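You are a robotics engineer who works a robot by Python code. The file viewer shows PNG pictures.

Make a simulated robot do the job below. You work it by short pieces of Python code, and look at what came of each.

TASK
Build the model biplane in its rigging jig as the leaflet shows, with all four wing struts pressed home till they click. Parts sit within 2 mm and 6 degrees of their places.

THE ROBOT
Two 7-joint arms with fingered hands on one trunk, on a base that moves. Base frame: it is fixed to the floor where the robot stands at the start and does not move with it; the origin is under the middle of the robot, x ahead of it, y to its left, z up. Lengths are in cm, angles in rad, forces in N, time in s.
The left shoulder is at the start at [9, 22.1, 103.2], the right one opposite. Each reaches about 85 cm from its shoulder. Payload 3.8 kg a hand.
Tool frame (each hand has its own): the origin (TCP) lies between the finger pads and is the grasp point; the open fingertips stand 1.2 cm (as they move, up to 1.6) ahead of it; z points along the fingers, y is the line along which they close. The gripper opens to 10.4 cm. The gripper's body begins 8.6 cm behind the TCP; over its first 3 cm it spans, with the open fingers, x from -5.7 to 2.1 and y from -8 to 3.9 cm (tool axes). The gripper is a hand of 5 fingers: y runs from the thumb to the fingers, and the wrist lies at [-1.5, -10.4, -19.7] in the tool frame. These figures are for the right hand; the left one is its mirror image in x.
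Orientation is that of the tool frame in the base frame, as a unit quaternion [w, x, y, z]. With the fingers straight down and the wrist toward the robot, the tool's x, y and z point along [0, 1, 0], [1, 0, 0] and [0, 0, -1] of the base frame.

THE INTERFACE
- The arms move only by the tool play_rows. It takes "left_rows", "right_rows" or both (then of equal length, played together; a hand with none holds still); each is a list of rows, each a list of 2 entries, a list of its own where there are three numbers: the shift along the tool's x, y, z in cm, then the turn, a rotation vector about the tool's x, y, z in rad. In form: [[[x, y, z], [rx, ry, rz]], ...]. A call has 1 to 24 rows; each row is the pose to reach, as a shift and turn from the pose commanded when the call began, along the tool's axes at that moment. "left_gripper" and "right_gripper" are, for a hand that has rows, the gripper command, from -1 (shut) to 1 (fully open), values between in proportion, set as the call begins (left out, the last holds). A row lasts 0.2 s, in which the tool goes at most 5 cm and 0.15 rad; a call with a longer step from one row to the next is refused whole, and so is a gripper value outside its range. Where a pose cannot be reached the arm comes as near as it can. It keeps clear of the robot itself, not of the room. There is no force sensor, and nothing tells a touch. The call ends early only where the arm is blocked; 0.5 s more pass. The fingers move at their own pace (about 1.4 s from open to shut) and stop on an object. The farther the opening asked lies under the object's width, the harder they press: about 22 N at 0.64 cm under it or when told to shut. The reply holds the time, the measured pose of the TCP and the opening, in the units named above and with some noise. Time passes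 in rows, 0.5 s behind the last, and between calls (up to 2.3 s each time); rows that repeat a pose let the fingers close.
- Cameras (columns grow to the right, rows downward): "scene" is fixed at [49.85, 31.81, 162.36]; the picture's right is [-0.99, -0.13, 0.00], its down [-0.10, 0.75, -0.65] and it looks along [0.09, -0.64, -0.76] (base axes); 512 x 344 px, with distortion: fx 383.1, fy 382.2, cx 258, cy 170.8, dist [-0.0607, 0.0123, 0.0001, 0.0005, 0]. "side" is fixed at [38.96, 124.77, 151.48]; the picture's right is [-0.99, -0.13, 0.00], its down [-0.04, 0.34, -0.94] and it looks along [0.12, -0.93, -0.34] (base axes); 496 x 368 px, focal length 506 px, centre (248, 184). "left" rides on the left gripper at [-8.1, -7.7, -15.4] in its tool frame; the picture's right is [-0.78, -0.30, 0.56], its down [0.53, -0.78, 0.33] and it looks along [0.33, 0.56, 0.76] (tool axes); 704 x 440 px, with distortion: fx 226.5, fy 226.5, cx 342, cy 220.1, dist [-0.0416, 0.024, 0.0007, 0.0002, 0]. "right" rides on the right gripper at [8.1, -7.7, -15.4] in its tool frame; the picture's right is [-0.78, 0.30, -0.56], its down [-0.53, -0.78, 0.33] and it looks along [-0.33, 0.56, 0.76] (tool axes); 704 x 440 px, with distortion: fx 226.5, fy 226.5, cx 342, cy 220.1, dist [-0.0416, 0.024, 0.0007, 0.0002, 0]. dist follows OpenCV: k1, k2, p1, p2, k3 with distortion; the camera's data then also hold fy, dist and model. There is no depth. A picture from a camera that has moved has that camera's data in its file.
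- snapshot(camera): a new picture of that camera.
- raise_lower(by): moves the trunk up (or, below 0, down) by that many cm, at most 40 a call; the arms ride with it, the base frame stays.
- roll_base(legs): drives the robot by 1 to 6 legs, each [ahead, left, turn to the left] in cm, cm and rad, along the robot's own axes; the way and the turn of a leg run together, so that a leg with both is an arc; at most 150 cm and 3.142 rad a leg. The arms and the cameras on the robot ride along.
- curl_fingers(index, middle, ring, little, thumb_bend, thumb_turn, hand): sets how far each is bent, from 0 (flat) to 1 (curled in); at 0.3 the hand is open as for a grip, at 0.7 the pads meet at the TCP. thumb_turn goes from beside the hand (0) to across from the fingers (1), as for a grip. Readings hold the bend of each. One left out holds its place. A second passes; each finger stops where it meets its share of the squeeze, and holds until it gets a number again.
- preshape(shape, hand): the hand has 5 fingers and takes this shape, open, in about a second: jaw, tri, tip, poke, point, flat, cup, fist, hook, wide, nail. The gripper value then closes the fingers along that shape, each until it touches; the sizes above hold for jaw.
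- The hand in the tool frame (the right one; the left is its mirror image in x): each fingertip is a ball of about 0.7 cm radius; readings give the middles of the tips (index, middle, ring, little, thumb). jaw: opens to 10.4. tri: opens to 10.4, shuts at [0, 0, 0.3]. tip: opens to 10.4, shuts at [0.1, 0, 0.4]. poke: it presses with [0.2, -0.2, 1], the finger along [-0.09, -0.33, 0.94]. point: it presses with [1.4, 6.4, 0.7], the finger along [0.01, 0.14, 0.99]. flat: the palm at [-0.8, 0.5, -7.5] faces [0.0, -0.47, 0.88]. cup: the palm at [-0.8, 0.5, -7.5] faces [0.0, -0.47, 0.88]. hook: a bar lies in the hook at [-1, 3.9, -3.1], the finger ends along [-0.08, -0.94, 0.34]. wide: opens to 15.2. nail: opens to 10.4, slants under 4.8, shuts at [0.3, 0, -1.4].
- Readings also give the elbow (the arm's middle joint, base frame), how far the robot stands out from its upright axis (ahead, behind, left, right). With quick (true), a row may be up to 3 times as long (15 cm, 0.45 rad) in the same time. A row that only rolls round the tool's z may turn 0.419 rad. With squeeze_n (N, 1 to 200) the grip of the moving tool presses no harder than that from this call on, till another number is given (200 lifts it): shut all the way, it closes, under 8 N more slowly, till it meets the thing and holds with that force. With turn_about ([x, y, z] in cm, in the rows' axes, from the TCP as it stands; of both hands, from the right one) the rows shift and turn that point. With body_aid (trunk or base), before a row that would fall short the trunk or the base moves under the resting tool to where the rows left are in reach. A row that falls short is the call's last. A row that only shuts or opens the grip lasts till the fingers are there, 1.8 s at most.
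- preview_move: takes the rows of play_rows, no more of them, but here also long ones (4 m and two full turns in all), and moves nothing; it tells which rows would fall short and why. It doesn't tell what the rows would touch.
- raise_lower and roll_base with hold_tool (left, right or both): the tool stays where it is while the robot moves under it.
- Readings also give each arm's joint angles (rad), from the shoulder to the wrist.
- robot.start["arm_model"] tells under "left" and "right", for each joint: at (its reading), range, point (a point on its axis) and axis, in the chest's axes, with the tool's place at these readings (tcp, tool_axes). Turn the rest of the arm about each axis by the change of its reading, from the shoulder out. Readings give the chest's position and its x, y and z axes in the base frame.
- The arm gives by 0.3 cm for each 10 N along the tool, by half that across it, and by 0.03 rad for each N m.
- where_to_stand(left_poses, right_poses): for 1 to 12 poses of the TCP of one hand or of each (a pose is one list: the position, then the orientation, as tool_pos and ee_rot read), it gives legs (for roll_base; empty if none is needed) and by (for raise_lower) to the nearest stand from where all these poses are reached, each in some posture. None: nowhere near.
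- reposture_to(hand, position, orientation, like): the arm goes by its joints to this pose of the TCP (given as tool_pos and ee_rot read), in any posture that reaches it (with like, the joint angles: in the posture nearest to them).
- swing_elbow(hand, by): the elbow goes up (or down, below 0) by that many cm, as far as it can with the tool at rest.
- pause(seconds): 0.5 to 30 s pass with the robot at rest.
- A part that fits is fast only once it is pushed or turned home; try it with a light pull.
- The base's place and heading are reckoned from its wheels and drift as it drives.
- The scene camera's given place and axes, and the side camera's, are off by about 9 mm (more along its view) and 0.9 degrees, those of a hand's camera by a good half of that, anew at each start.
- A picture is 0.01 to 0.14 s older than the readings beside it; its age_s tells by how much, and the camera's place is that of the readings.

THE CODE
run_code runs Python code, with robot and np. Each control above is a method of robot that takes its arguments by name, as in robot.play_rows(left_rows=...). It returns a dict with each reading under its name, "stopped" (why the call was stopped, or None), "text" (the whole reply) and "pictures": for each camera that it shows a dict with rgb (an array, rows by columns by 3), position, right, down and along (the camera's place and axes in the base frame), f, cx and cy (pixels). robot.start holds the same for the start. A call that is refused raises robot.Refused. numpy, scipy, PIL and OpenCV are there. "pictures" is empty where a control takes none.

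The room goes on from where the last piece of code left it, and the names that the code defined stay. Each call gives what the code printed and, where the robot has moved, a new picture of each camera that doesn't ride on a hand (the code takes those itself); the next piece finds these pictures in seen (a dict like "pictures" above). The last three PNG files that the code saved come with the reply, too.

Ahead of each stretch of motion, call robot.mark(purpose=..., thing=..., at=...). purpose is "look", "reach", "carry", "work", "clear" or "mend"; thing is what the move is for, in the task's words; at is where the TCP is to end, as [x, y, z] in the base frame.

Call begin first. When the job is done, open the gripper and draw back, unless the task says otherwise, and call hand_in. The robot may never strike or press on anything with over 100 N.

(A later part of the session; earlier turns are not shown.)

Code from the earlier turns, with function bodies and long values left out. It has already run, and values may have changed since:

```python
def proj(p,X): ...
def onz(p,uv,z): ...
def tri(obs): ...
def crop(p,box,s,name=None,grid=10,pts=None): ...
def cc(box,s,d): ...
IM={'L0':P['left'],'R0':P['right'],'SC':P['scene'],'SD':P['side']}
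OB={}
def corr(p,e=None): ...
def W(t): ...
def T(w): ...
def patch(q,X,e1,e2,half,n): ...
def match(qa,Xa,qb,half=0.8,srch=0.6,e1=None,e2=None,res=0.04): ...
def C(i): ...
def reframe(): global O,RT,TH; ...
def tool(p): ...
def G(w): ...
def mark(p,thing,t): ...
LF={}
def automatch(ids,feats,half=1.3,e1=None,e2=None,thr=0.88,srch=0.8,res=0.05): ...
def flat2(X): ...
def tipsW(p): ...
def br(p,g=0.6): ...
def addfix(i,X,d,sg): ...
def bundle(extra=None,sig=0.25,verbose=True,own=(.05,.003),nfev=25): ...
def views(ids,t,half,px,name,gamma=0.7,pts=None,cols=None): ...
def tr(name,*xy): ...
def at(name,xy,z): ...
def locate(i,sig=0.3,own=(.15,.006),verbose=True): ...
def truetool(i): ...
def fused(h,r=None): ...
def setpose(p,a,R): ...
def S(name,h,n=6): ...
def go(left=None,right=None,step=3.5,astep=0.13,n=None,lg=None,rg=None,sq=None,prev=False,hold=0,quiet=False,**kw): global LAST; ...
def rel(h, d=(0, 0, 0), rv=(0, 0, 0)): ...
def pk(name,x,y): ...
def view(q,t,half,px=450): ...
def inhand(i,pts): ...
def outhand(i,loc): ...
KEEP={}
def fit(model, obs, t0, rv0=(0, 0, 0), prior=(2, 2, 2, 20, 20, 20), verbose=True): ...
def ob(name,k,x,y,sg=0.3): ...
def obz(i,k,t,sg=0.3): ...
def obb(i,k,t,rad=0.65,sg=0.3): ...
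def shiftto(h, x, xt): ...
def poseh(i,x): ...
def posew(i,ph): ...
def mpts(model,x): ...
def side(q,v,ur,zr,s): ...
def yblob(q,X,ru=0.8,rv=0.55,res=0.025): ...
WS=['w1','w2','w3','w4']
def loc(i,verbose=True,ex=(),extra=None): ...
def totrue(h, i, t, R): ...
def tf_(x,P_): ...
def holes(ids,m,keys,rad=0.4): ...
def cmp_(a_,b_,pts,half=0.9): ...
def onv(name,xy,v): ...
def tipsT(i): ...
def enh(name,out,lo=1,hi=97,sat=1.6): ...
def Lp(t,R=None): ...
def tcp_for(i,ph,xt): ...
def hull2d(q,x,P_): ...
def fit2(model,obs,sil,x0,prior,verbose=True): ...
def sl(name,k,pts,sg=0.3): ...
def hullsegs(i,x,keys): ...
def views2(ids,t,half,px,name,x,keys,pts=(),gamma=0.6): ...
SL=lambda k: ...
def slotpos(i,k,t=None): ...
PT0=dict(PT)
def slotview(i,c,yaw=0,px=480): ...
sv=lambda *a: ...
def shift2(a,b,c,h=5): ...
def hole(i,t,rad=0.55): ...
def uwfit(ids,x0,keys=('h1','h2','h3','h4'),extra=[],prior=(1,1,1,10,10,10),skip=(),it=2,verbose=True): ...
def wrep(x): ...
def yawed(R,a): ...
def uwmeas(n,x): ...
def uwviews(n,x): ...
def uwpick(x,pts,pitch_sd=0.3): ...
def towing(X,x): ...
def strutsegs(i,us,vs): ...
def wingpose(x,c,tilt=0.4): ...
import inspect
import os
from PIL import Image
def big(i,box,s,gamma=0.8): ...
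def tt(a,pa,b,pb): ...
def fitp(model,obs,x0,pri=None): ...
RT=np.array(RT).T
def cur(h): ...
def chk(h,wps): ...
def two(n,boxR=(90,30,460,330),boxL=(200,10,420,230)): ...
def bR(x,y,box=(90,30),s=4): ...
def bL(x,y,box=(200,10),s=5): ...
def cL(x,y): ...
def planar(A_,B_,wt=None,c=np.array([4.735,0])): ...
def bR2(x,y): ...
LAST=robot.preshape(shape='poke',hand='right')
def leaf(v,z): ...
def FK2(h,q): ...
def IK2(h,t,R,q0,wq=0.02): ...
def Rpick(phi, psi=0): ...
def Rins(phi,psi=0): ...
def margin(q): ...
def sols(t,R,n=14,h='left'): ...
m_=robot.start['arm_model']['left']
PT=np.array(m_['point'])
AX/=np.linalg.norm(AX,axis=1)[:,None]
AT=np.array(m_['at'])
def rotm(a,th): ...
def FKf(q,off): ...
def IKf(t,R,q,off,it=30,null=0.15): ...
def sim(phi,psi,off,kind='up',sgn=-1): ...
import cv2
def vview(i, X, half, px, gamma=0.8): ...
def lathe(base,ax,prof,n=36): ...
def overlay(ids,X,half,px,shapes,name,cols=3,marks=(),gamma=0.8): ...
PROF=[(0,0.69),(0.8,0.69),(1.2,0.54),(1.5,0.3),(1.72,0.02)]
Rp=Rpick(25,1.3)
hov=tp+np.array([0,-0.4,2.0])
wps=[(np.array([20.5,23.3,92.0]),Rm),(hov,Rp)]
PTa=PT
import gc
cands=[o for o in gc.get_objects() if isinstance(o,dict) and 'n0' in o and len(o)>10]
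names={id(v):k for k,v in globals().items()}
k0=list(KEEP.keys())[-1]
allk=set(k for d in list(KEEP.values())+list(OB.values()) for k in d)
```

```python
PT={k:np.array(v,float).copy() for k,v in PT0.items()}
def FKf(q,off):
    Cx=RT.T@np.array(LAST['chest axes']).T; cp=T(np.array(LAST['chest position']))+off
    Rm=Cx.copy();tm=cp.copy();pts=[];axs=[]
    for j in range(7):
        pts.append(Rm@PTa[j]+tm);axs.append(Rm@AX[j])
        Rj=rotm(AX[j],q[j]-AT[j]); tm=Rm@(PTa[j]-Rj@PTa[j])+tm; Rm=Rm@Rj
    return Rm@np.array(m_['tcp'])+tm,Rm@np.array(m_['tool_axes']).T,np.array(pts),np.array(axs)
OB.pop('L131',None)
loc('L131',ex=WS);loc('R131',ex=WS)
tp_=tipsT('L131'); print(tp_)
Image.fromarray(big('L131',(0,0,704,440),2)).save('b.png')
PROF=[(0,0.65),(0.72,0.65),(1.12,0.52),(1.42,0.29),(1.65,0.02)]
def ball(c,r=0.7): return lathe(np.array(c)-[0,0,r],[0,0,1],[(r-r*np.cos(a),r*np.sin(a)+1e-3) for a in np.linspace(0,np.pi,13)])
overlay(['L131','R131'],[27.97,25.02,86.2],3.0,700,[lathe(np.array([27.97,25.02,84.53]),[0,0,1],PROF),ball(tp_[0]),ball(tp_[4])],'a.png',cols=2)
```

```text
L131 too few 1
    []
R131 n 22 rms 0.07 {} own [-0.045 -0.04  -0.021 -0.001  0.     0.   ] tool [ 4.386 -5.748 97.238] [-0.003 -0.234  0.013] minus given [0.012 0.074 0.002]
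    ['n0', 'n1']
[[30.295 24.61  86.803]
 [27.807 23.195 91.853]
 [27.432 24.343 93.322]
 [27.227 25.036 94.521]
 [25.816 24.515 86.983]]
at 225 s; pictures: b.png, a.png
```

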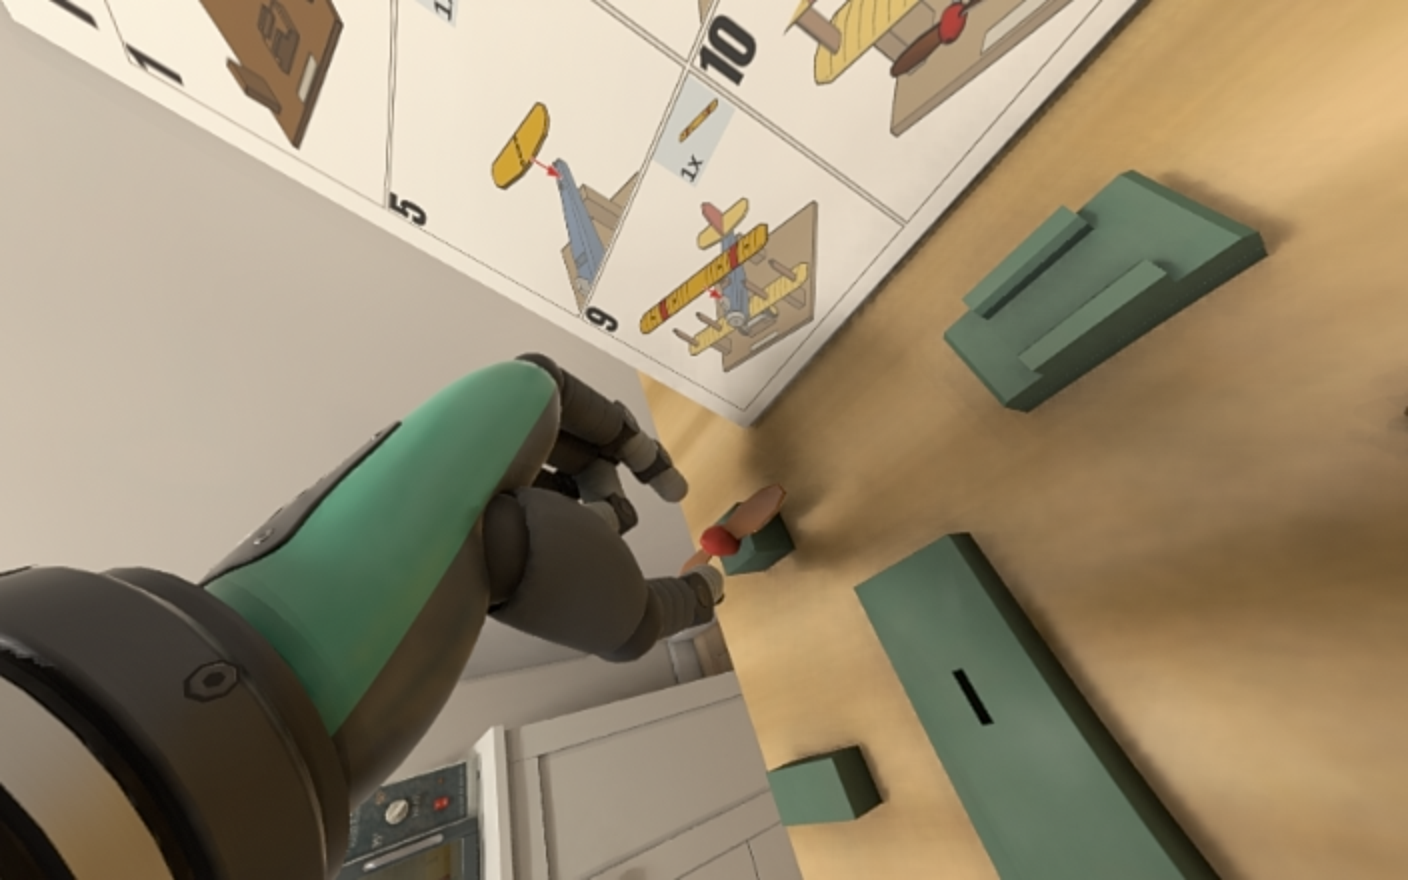

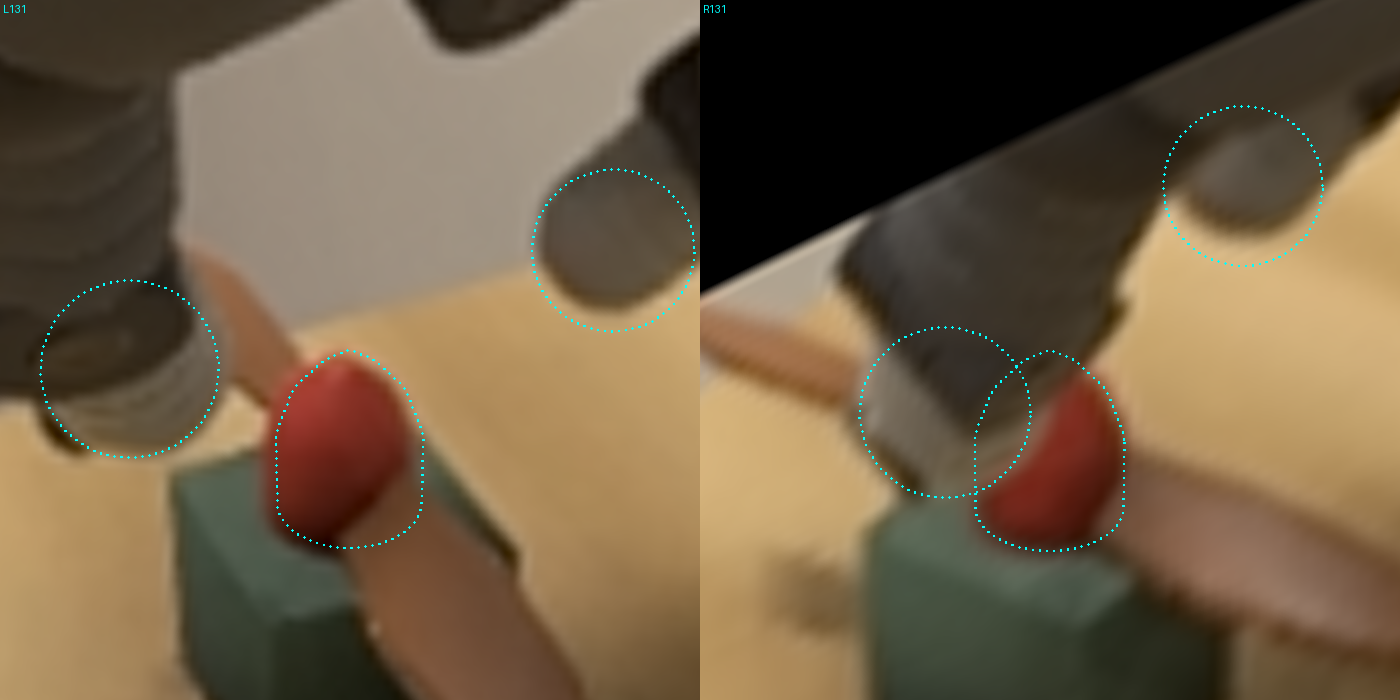

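```python
c=C('L131')
for k,X in PT.items():
    p=np.ravel(proj(c,X)); 
    if (X-c['position'])@c['along']>3 and 0<p[0]<704 and 0<p[1]<440: print(k,np.round(T(X),2),np.round(p,1))
# extra landmarks: triangulate from earlier located views
pts={'blkNR':(26.83,23.88,84.45),'rackFR':(26.5,16,84),'hold':(28,9,84),'l9':(33.9,21.9,86.5)}
crop(IM['L131'],(340,70,660,420),4,'a.png',grid=20)
```

```text
lBL [33.14 23.18 82.54] [372.  212.1]
lTL [ 48.01  23.01 108.6 ] [3.3 5.4]
spin [27.87 24.99 85.36] [357.4 269.6]
f18 [34.52  7.71 85.53] [481.3   5.2]
f19 [36.99 11.39 89.74] [366.8  27.8]
f22 [ 45.83  22.   104.93] [83.4 38.6]
f23 [34.12 15.84 84.72] [398.8 140. ]
f24 [34.79 18.71 85.83] [364.8 159.8]
at 225 s; pictures: a.png
```

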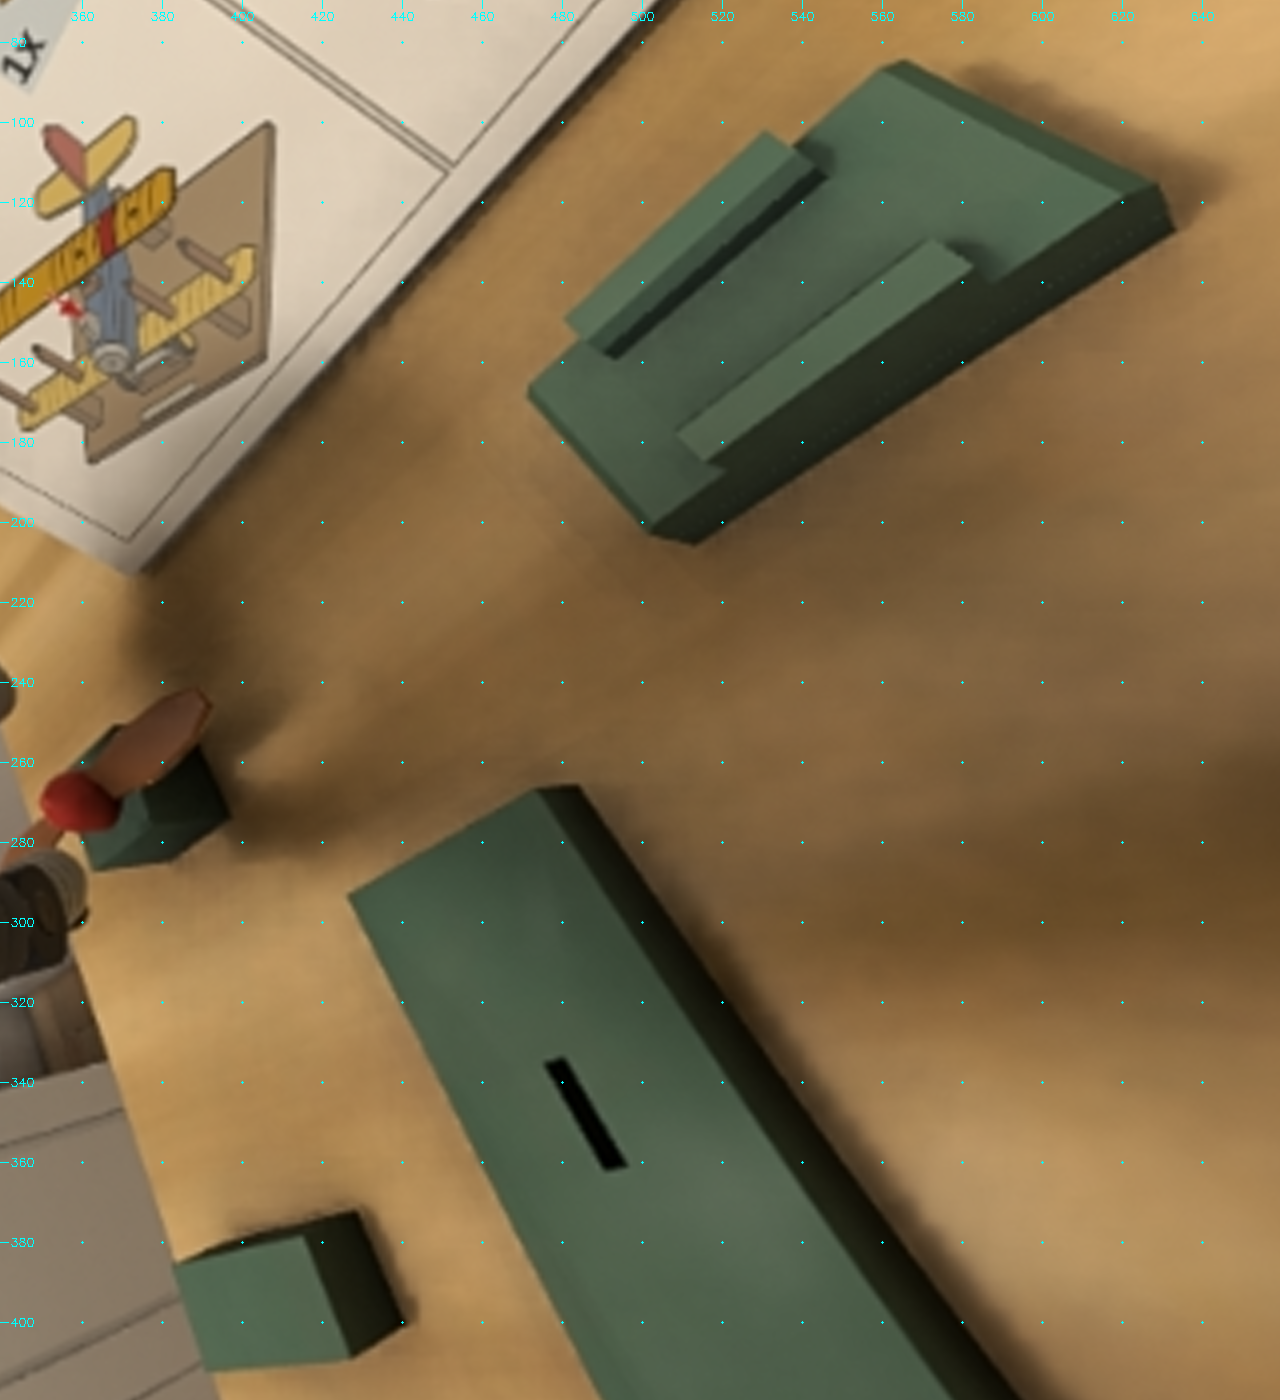

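```python
def cA(x,y): return (340+(x-2)/4,70+(y-2)/4)
cand={'rkL':(cA(349,896),84.0),'rkS':(cA(586,1114),84.0),'hoN':(cA(1176,230),82.25),'hoF':(cA(528,392),83.9),'bk':(cA(356,1213),82.25),'hoL':(cA(694,545),82.25)}
rows=[]
for k,(p,z) in cand.items():
    X=np.ravel(T(onz(C('L131'),p,z))); print(k,np.round(X,2))
    views(['L131','R120','R126b','L130','R119','L40'],X,1.3,220,k+'.png',cols=6)
    rows.append(np.array(Image.open(k+'.png').convert('RGB')))
Image.fromarray(np.vstack(rows)).save('a.png')
for k in cand: os.remove(k+'.png')
```

```text
rkL [23.74 20.59 84.  ]
rkS [19.92 18.72 84.  ]
hoN [25.87  8.51 82.25]
hoF [28.6  13.56 83.9 ]
bk [19.24 24.97 82.25]
hoL [25.88 13.63 82.25]
at 225 s; pictures: a.png
```

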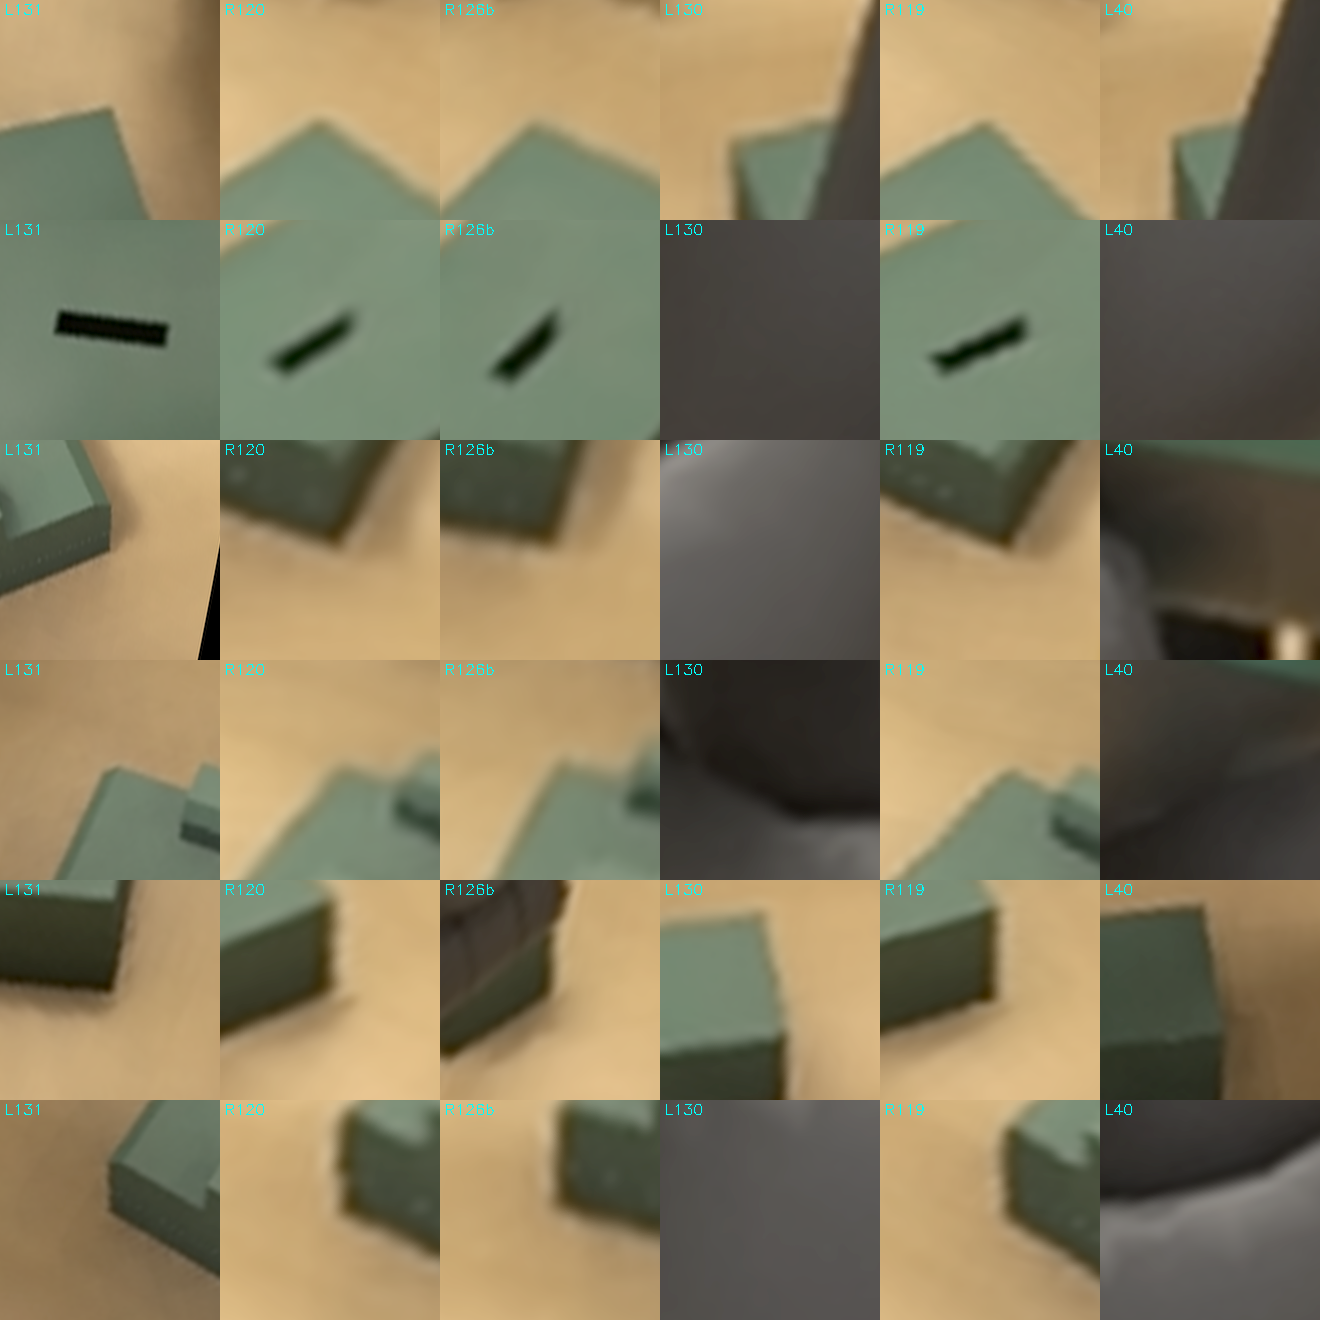

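```python
def vpix(i,X,half,px,x,y):
    # pixel in the real picture for a pick in a views()-style tile
    c=C(i); p=T(c['position']); a=X-p; d=np.linalg.norm(a); a/=d
    r=np.cross(a,[0,0,1.]); r/=np.linalg.norm(r); dn=np.cross(a,r)
    return np.ravel(proj(c,W(X+(x-px/2)/(px/2)*half*r+(y-px/2)/(px/2)*half*dn)))
XX={k:np.ravel(T(onz(C('L131'),p,z))) for k,(p,z) in cand.items()}
picks={'rkL':{'R120':(100,118),'R126b':(93,121),'L130':(69,139),'R119':(106,121),'L40':(71,136)},
 'rkS':{'R120':(95,125),'R126b':(86,127),'R119':(100,126)},
 'hoN':{'R120':(120,108),'R126b':(113,106),'R119':(129,110)},
 'bk':{'R120':(112,113),'R126b':(113,112),'R119':(116,119)},
 'hoL':{'R120':(122,115),'R126b':(117,108),'R119':(126,118)}}
for k,d in picks.items():
    ob_=[(C(i),vpix(i,XX[k],1.3,220,*xy)) for i,xy in d.items()]
    if k=='rkL':
        r=tri(ob_); PT[k]=r[0]; zr=r[0][2]; print(k,np.round(T(r[0]),2),np.abs(r[1]).max())
    else:
        z=zr if k=='rkS' else 82.25
        Xs=np.array([np.ravel(onz(c_,p_,z)) for c_,p_ in ob_]); print(k,np.round([T(x) for x in Xs],2).tolist()); PT[k]=Xs.mean(0)
PT['bNRb']=W(np.array([26.81,23.85,82.24])); PT['bNLt']=W(np.array([26.83,26.19,84.43]))
ex131={'rkL':cA(348,896),'rkS':cA(586,1114),'hoN':cA(1177,231),'bk':cA(357,1212),'hoL':cA(694,546),'bNRb':cA(232,818),'bNLt':cA(95,870)}
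loc('L131',ex=WS,extra={k:np.array(v) for k,v in ex131.items()})
tp_=tipsT('L131'); print(tp_[[0,4]], truetool('L131'))
overlay(['L131','R131'],[27.97,25.02,86.2],3.0,700,[lathe(np.array([27.97,25.02,84.53]),[0,0,1],PROF),ball(tp_[0],0.62),ball(tp_[4])],'a.png',cols=2)
```

```text
rkL [23.98 21.   83.43] 0.7
rkS [[19.97, 19.05, 83.43], [19.97, 19.11, 83.43], [19.93, 18.98, 83.43]]
hoN [[25.95, 8.41, 82.25], [25.94, 8.49, 82.25], [25.98, 8.31, 82.25]]
bk [[19.24, 24.92, 82.25], [19.25, 24.92, 82.25], [19.25, 24.81, 82.25]]
hoL [[25.89, 13.47, 82.25], [25.94, 13.56, 82.25], [25.9, 13.41, 82.25]]
L131 n 8 rms 0.71 {'bk': [1.0, 1.0], 'hoL': [2.0, -0.1], 'bNRb': [-1.0, -0.1]} own [-0.045 -0.127 -0.077  0.     0.001 -0.   ] tool [28.211 24.379 87.337] [ 1.259  0.007 25.122] minus given [ 0.073 -0.1    0.098]
    ['rkL', 'rkS', 'hoN', 'bk', 'hoL', 'bNRb', 'bNLt']
[[30.369 24.51  86.901]
 [25.89  24.416 87.08 ]] (array([ 83.14 , -10.371,  87.337]), array([[ 0.308,  0.94 ,  0.144],
       [ 0.851, -0.34 ,  0.399],
       [ 0.425, -0.   , -0.905]]))
at 225 s; pictures: a.png
```

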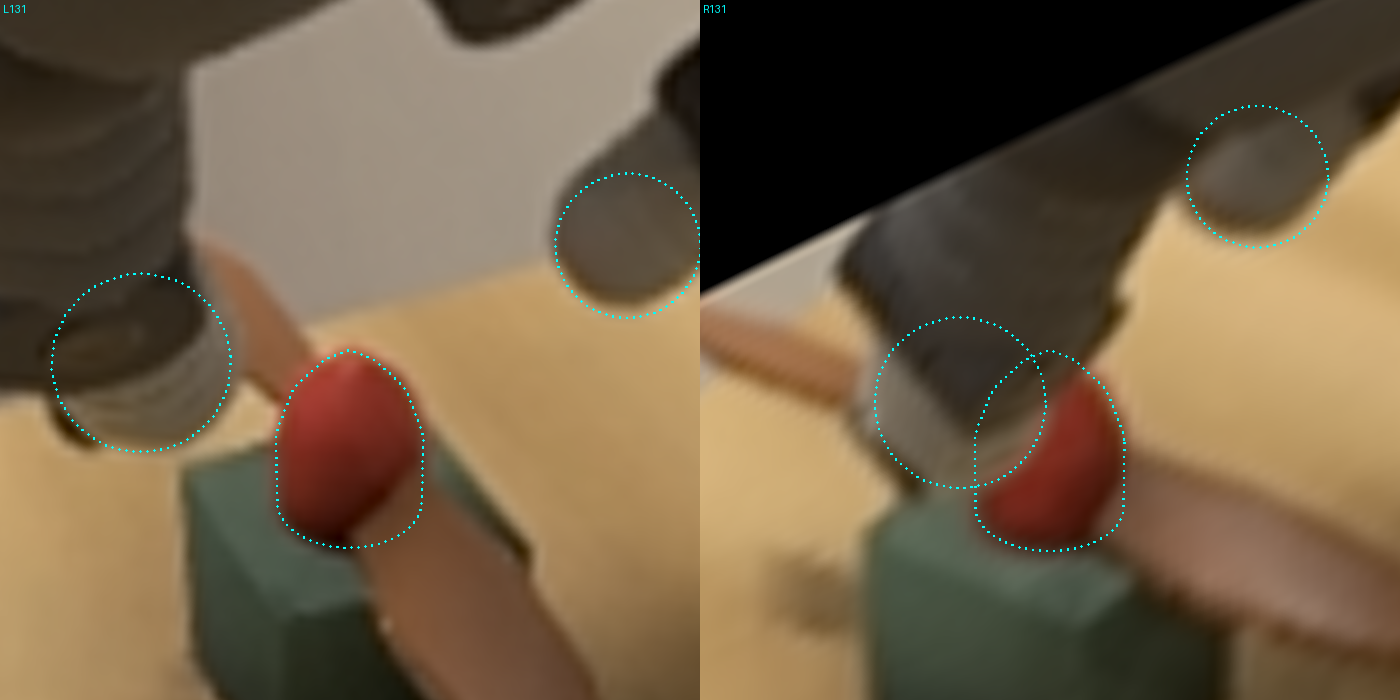

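```python
tgt=np.array([27.93,24.84,85.56])
w1=totrue('left','L131',tgt,Rp)
chk('left',[w1])
mark('reach','propeller',w1[0])
go(left=[w1],step=0.6,hold=1)
S('L132','left');S('R132','right')
loc('R132',ex=WS)
def exmatch(i,ref,keys,half=7):
    # carry landmark pixels from a located picture to a nearby one by local matching
    out={}
    for k in keys:
        X=T(PT[k]); 
        a,pa=vview(ref,X,0.7,70,1.0); b,pb=vview(i,X,1.1,110,1.0)
        r=cv2.matchTemplate(b.astype(np.float32),a.astype(np.float32),cv2.TM_CCOEFF_NORMED)
        _,mx,_,ml=cv2.minMaxLoc(r)
        if mx>0.85:
            # offset of ref observation from its projection is kept
            d=np.array(KEEP[ref][k])-np.ravel(proj(C(ref),PT[k])) if k in KEEP.get(ref,{}) else 0
            out[k]=vpix(i,X,1.1,110,ml[0]+35,ml[1]+35)
    return out
EXK=list(ex131)
e=exmatch('L132','L131',EXK); print(list(e))
loc('L132',ex=WS,extra=e)
tp_=tipsT('L132'); print(tp_[[0,4]])
overlay(['L132','R132'],[27.97,25.02,85.4],3.0,700,[lathe(np.array([27.97,25.02,84.53]),[0,0,1],PROF),ball(tp_[0],0.62),ball(tp_[4],0.75)],'a.png',cols=2)
```

```text
d [-0.28  0.46 -1.78] rot(T) deg [-0.1 -0.   0. ]
left T [27.779 24.976 85.359] ypr [ 1.19 -0.01 25.07] err [ 0.086  0.052 -0.399] [ 0.19  0.   -0.15] w 2.72 q [ 1.73  0.66 -1.37  1.43  0.72 -1.46  0.63]
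R132 n 22 rms 0.08 {} own [-0.057 -0.089  0.009 -0.001  0.001 -0.   ] tool [ 4.399 -5.766 97.222] [-0.003 -0.233  0.037] minus given [ 0.066  0.106 -0.013]
    ['n0', 'n1']
['rkS', 'hoN', 'bk', 'hoL']
L132 n 5 rms 0.72 {'hoL': [2.0, 0.2]} own [-0.121 -0.12  -0.069 -0.    -0.001  0.   ] tool [27.867 24.91  85.495] [ 1.193  0.01  25.032] minus given [ 0.089 -0.066  0.137]
    ['rkS', 'hoN', 'bk', 'hoL']
[[30.025 25.038 85.059]
 [25.546 24.949 85.238]]
at 227 s; pictures: scene, side, a.png
```

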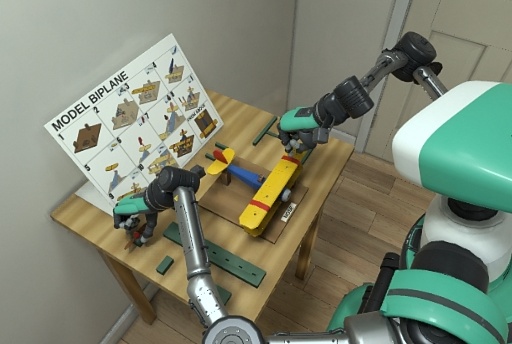

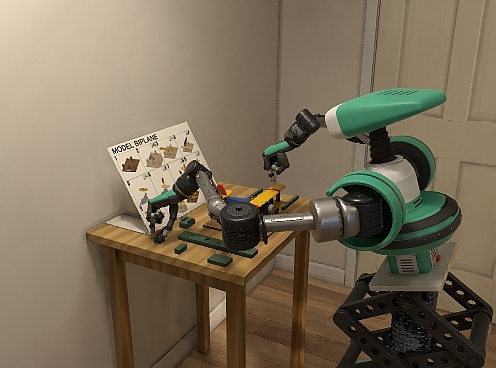

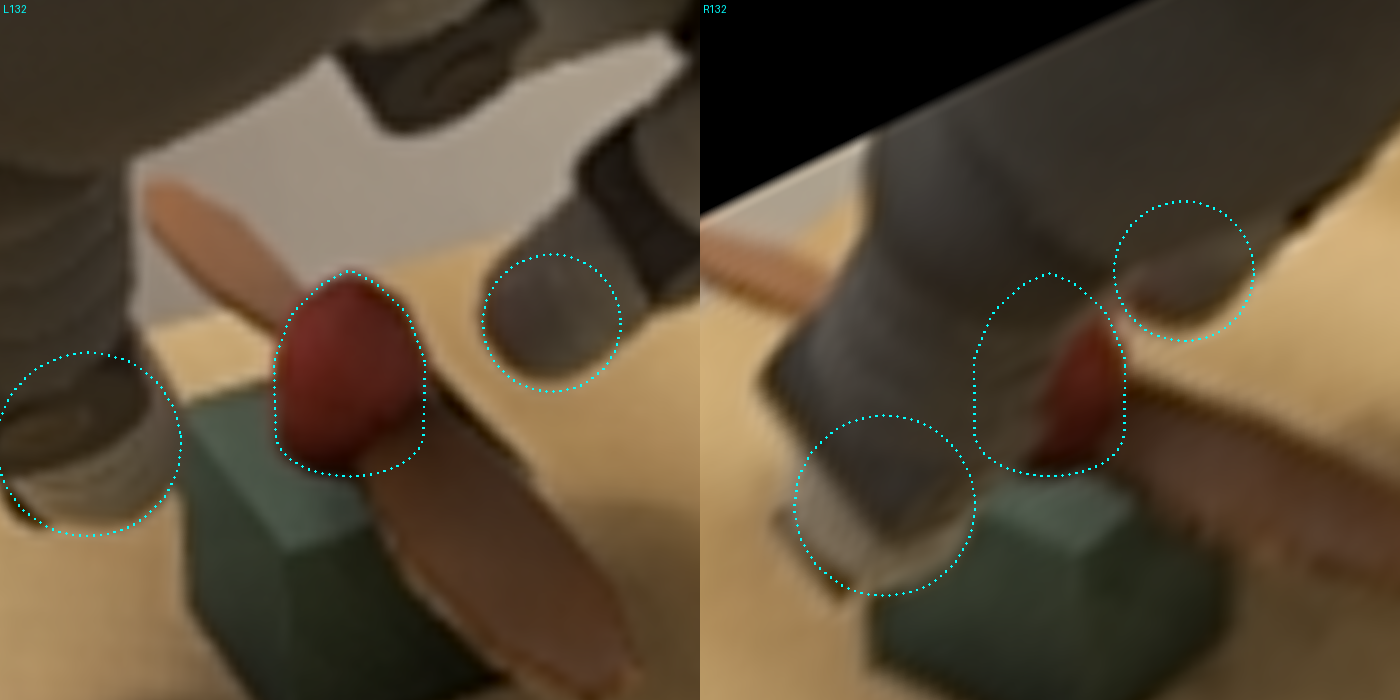

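```python
t0,R0=cur('left')
mark('reach','propeller',t0)
go(left=[(t0+np.array([0.06,-0.02,0.0]),R0)],n=1,hold=5,lg=-1,sq=8)
S('L133','left');S('R133','right')
loc('R133',ex=WS)
e=exmatch('L133','L132',EXK); print(list(e))
loc('L133',ex=WS,extra=e)
tp_=tipsT('L133'); print(tp_[[0,4]],IM['L133']['tips'][[0,4]])
overlay(['L133','R133'],[27.97,25.02,85.4],3.0,700,[lathe(np.array([27.97,25.02,84.53]),[0,0,1],PROF),ball(tp_[0],0.62),ball(tp_[4],0.75)],'a.png',cols=2,marks=[(27.83,29.15,84.95),(28.01,20.83,84.92)])
```

```text
left T [27.852 24.892 85.503] ypr [ 1.2  -0.21 25.1 ] err [ 0.1   -0.012 -0.255] [ 0.22 -0.2  -0.14] w 0.6 q [ 1.73  0.66 -1.36  1.43  0.72 -1.46  0.64]
R133 n 22 rms 0.08 {} own [-0.064 -0.098  0.012 -0.001  0.001 -0.   ] tool [ 4.409 -5.765 97.214] [-0.011 -0.23   0.039] minus given [ 0.071  0.113 -0.016]
    ['n0', 'n1']
['rkS', 'hoN', 'bk', 'hoL', 'bNRb']
L133 n 6 rms 0.36 {'bNRb': [-0.2, 1.0]} own [-0.03  -0.105 -0.085 -0.001 -0.002  0.   ] tool [27.9   24.768 85.558] [ 1.178 -0.188 25.003] minus given [ 0.048 -0.125  0.054]
    ['rkS', 'hoN', 'bk', 'hoL', 'bNRb']
[[29.029 24.922 85.115]
 [26.61  24.823 85.283]] [[-0.07  1.13  0.46]
 [-0.04 -1.29  0.28]]
at 229 s; pictures: scene, side, a.png
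```

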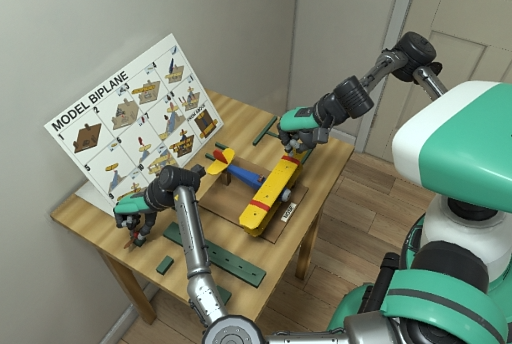

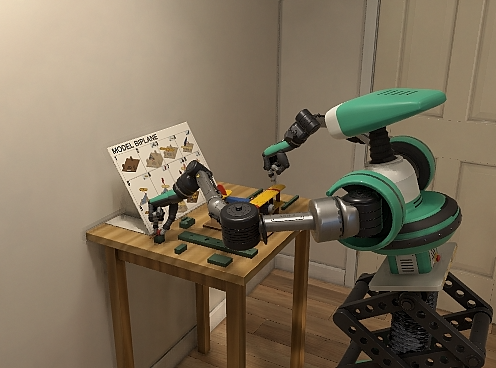

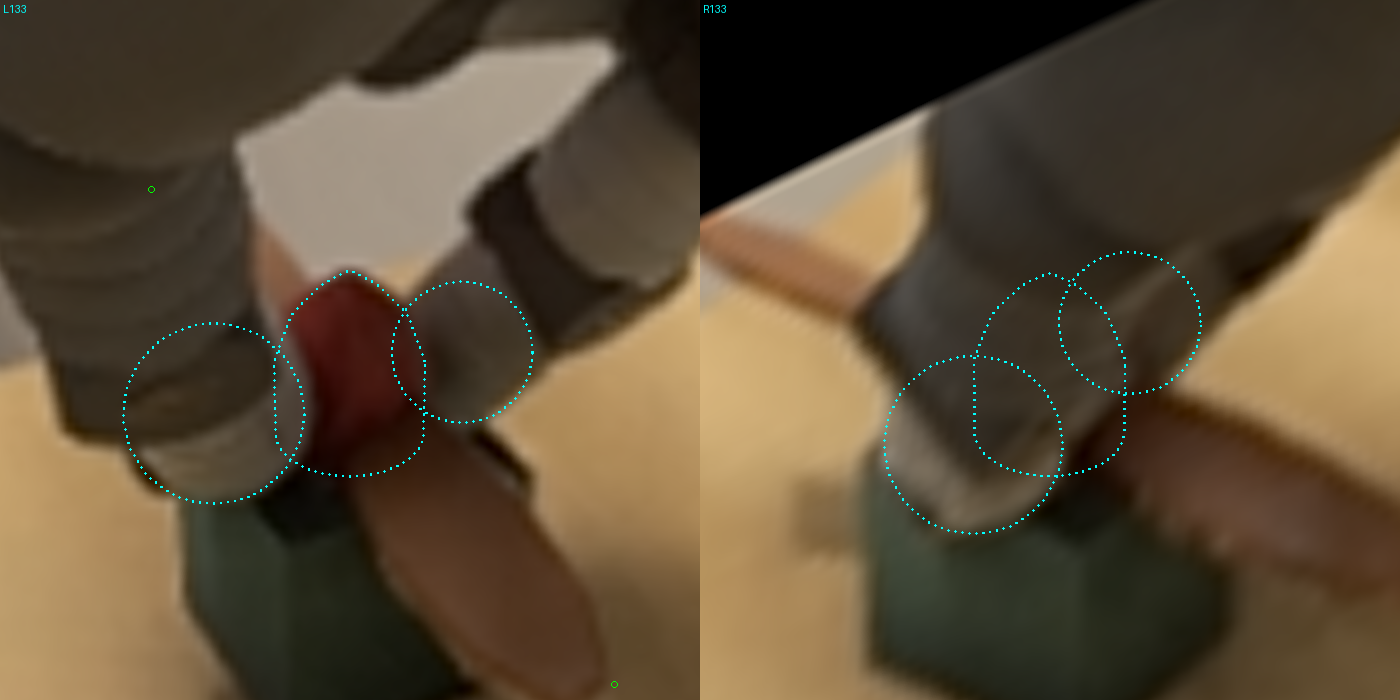

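```python
t0,R0=cur('left')
wps=[(t0+np.array([0.03,0,2.0]),R0),(t0+np.array([0.03,0,3.6]),R0)]
mark('carry','propeller',wps[-1][0])
go(left=wps,step=0.8,hold=1)
S('L134','left',n=10);S('R134','right',n=10)
loc('R134',ex=WS)
e=exmatch('L134','L131',EXK); print(list(e))
loc('L134',ex=WS,extra=e)
tp_=tipsT('L134'); print(tp_[[0,4]],IM['L134']['tips'][[0,4]])
t1,R1=truetool('L134'); t1=T(t1); t2=T(truetool('L133')[0])
b0=np.array([27.97,25.02,84.53])+t1-t2; print(b0)
overlay(['L134','R134'],b0,3.6,700,[lathe(b0,[0,0,1],PROF)],'a.png',cols=2,marks=[b0+(-.14,4.13,.42),b0+(.04,-4.19,.39),b0+(0,0,-1),b0+(0,0,-2)])
```

```text
left T [27.774 24.83  89.   ] ypr [ 1.17 -0.03 25.07] err [-0.008 -0.075 -0.358] [ 0.19 -0.02 -0.17] w 0.71 q [ 1.78  0.65 -1.33  1.42  0.75 -1.52  0.59]
R134 n 23 rms 0.08 {} own [-0.073 -0.115 -0.013 -0.001  0.    -0.001] tool [ 4.362 -5.803 97.187] [ 0.006 -0.215  0.049] minus given [0.075 0.14  0.006]
    ['n0', 'n1']
['rkL', 'rkS', 'hoN', 'bk', 'hoL', 'bNRb']
L134 n 7 rms 0.38 {'hoL': [0.9, -0.2]} own [-0.047 -0.148 -0.021 -0.     0.     0.001] tool [27.898 24.746 89.063] [ 1.179 -0.067 25.054] minus given [ 0.124 -0.083  0.063]
    ['rkL', 'rkS', 'hoN', 'bk', 'hoL', 'bNRb']
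[[28.785 24.938 88.527]
 [26.496 24.827 88.803]] [[-0.07  0.89  0.56]
 [-0.01 -1.4   0.28]]
[27.968 24.999 88.035]
at 231 s; pictures: scene, side, a.png
```

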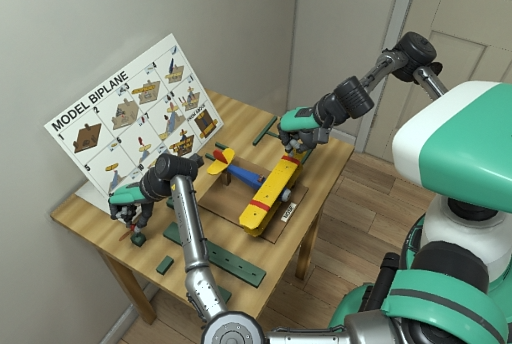

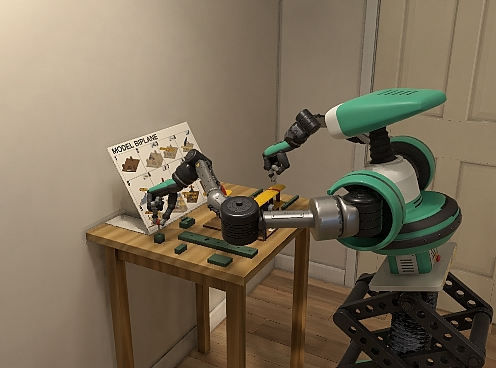

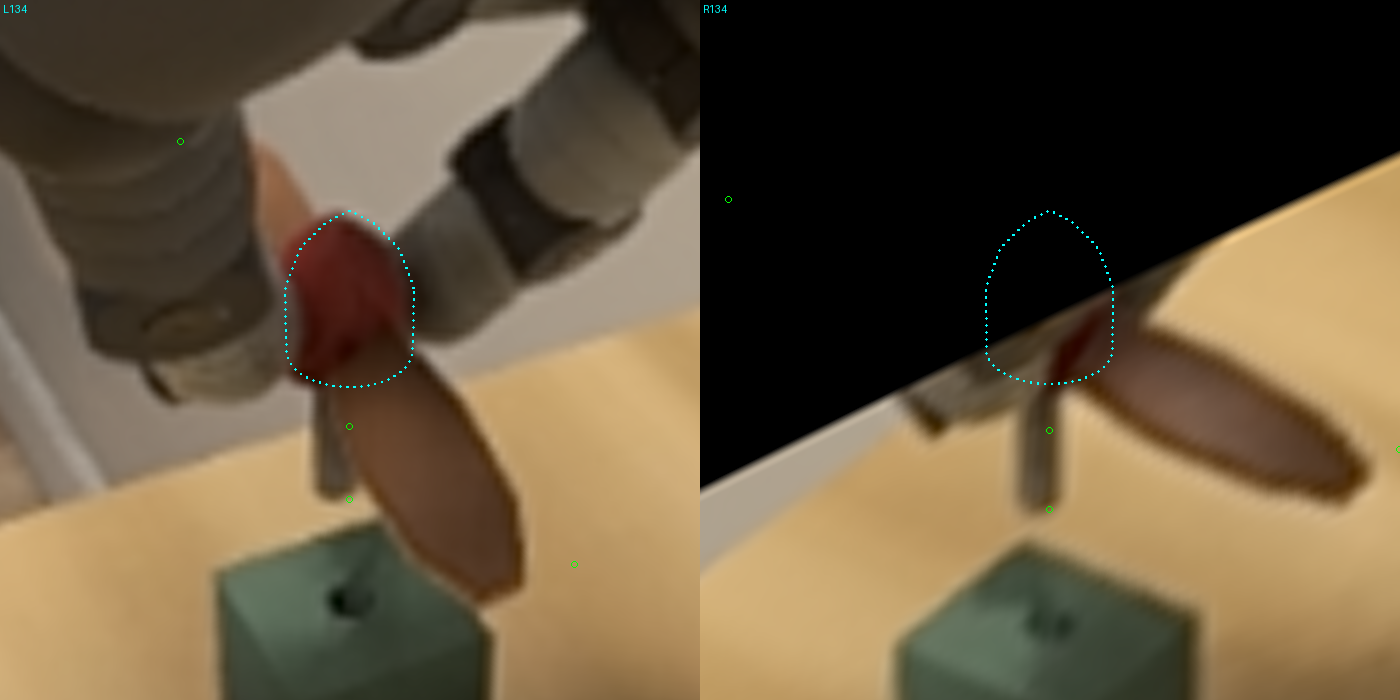

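```python
LAST=robot.pause(seconds=1.5)
S('L135','left',n=10);S('R135','right',n=6)
print(IM['L135']['tips'][[0,4]],LAST['left_grip_width'],LAST['left_bend'])
Image.fromarray(np.hstack([big(i,(315,225,395,305),6) for i in ('L133','L134','L135')])).save('a.png')
print(shift2('L134','L135',(385,255),6),shift2('L134','L135',(345,265),8))
```

```text
[[-0.07  0.89  0.56]
 [-0.05 -1.5   0.3 ]] 0.84 [0.66, 0.98, 0.99, 1.0, 0.64, 1.0]
(np.float64(0.3), np.float64(0.4), 0.911) (np.float64(0.3), np.float64(-0.6), 0.933)
at 232 s; pictures: scene, side, a.png
```

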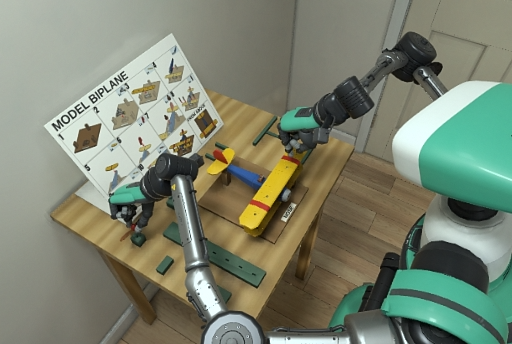

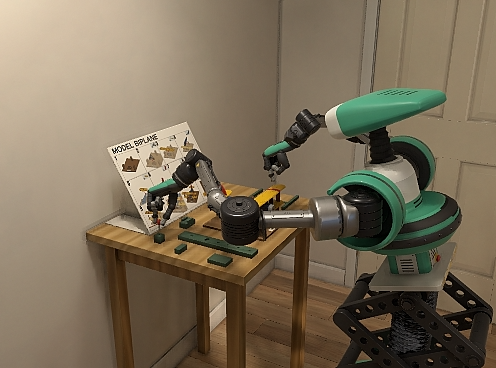

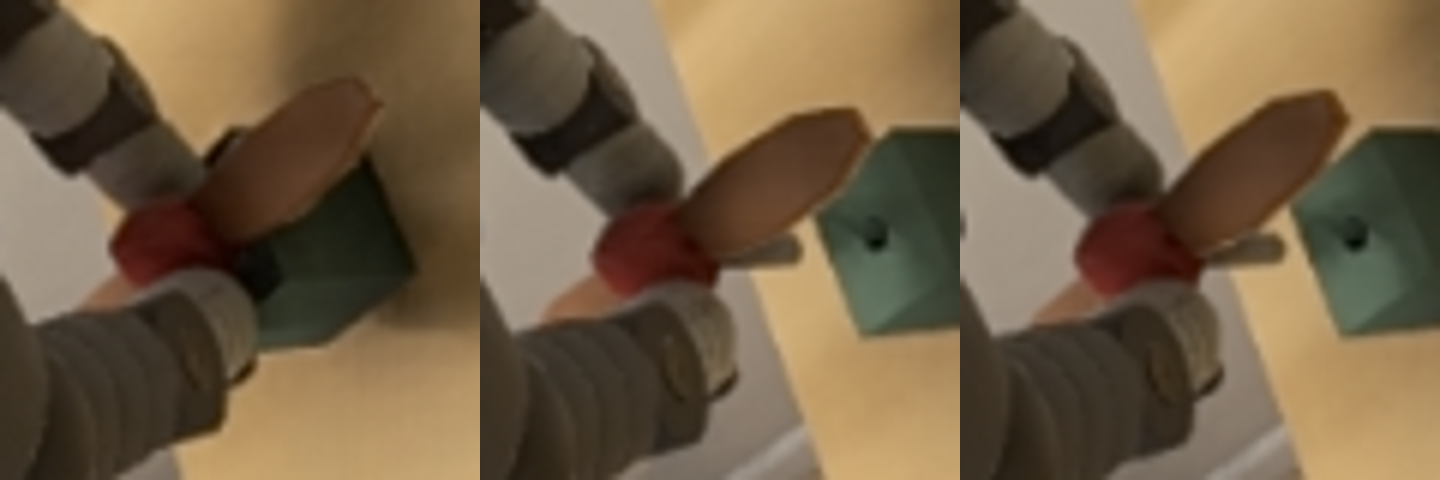

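```python
for n in (136,137):
    LAST=robot.pause(seconds=1.0)
    S('L%d'%n,'left',n=6)
    print(IM['L%d'%n]['tips'][[0,4]].tolist(),LAST['left_grip_width'],LAST['left_bend'],LAST['clock'])
Image.fromarray(np.hstack([big(i,(315,225,395,305),6) for i in ('L135','L136','L137')])).save('a.png')
```

```text
[[-0.07, 0.89, 0.56], [-0.05, -1.5, 0.3]] 0.84 [0.66, 0.98, 0.99, 1.0, 0.64, 1.0] 233.0
[[-0.07, 0.89, 0.56], [-0.05, -1.5, 0.3]] 0.84 [0.66, 0.98, 0.99, 1.0, 0.64, 1.0] 234.0
at 234 s; pictures: scene, side, a.png
```

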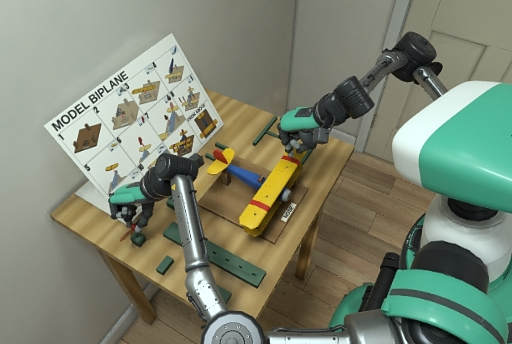

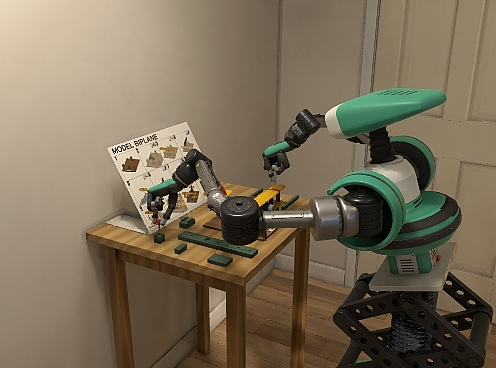

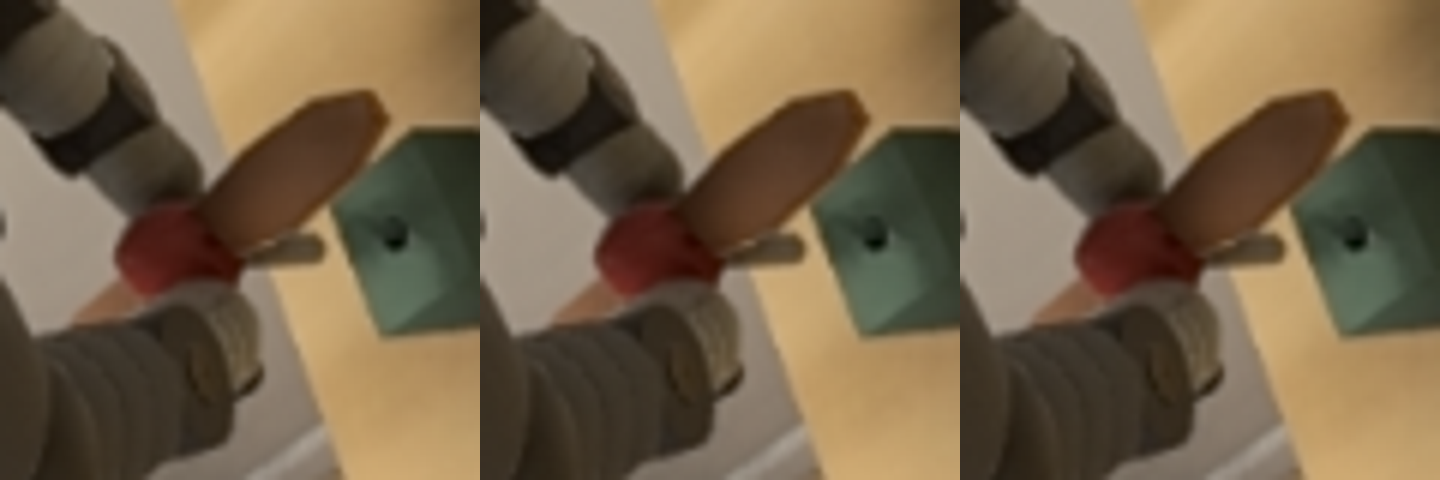

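```python
mark('carry','propeller',cur('left')[0])
before={h:np.array(LAST[h+'_tool_pos']) for h in ('left','right')}
LAST=robot.raise_lower(by=22,hold_tool='both')
print(LAST['text'])
for h in before: print(h,np.round(T(np.array(LAST[h+'_tool_pos']))-T(before[h]),2))
S('L138','left',n=6);S('R138','right',n=6)
loc('R138',ex=WS)
e=exmatch('L138','L134',EXK); print(list(e))
loc('L138',ex=WS,extra=e)
Image.fromarray(np.hstack([big(i,(315,225,395,305),6) for i in ('L137','L138')])).save('a.png')
```

```text
clock: 237.9
left_tool_pos: [82.92, -9.72, 88.88]
left_ee_rot: [-0.123, 0.8, 0.56, 0.176]
left_grip_width: 0.7
left_shape: tip
left_bend: [0.66, 0.98, 0.99, 1.0, 0.65, 1.0]
left_fingertips: [[-0.07, 0.89, 0.56], [0.71, -0.25, -5.51], [2.5, -0.56, -6.16], [3.63, -0.64, -6.68], [-0.03, -1.36, 0.26]]
left_joint angles: [1.267, 0.236, -1.548, 0.588, 0.667, -0.895, 0.634]
left_elbow: [46.08, 6.61, 117.66]
right_tool_pos: [49.95, -30.06, 97.18]
right_ee_rot: [-0.001, 0.825, 0.565, -0.003]
right_grip_width: 0.0
right_shape: poke
right_bend: [0.71, 0.93, 0.95, 0.96, 1.0, 1.0]
right_fingertips: [[0.24, 0.08, 0.27], [-0.89, -0.42, -4.66], [-2.52, -0.73, -5.52], [-3.8, -0.92, -6.16], [0.59, -0.31, -4.06]]
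right_joint angles: [1.55, 0.675, -1.822, 2.005, 0.744, -1.25, 1.539]
right_elbow: [19.48, -52.13, 125.27]
trunk travel left (down, up): [-34.5, 11.1]
robot x, y, heading: [8.93, -7.22, -0.376]
stands out: [74.2, 38.7, 35.1, 44.6]
chest position: [7.13, -6.45, 127.46]
chest axes: [[0.9298, -0.3664, -0.0348], [0.3666, 0.9304, 0.0], [0.0324, -0.0127, 0.9994]]
left [ 0.03  0.12 -0.07]
right [ 0.01  0.   -0.05]
R138 n 23 rms 0.08 {} own [-0.068 -0.062 -0.019 -0.001  0.001  0.   ] tool [ 4.375 -5.797 97.149] [ 0.029  0.214 -0.144] minus given [ 0.031  0.114 -0.008]
    ['n0', 'n1']
['rkL', 'rkS', 'hoN', 'bk', 'hoL', 'bNRb', 'bNLt']
L138 n 8 rms 0.26 {} own [-0.002 -0.099 -0.056  0.001 -0.     0.001] tool [27.906 24.787 88.966] [ 1.271 -0.117 24.608] minus given [ 0.027 -0.088  0.035]
    ['rkL', 'rkS', 'hoN', 'bk', 'hoL', 'bNRb', 'bNLt']
at 238 s; pictures: scene, side, a.png
```

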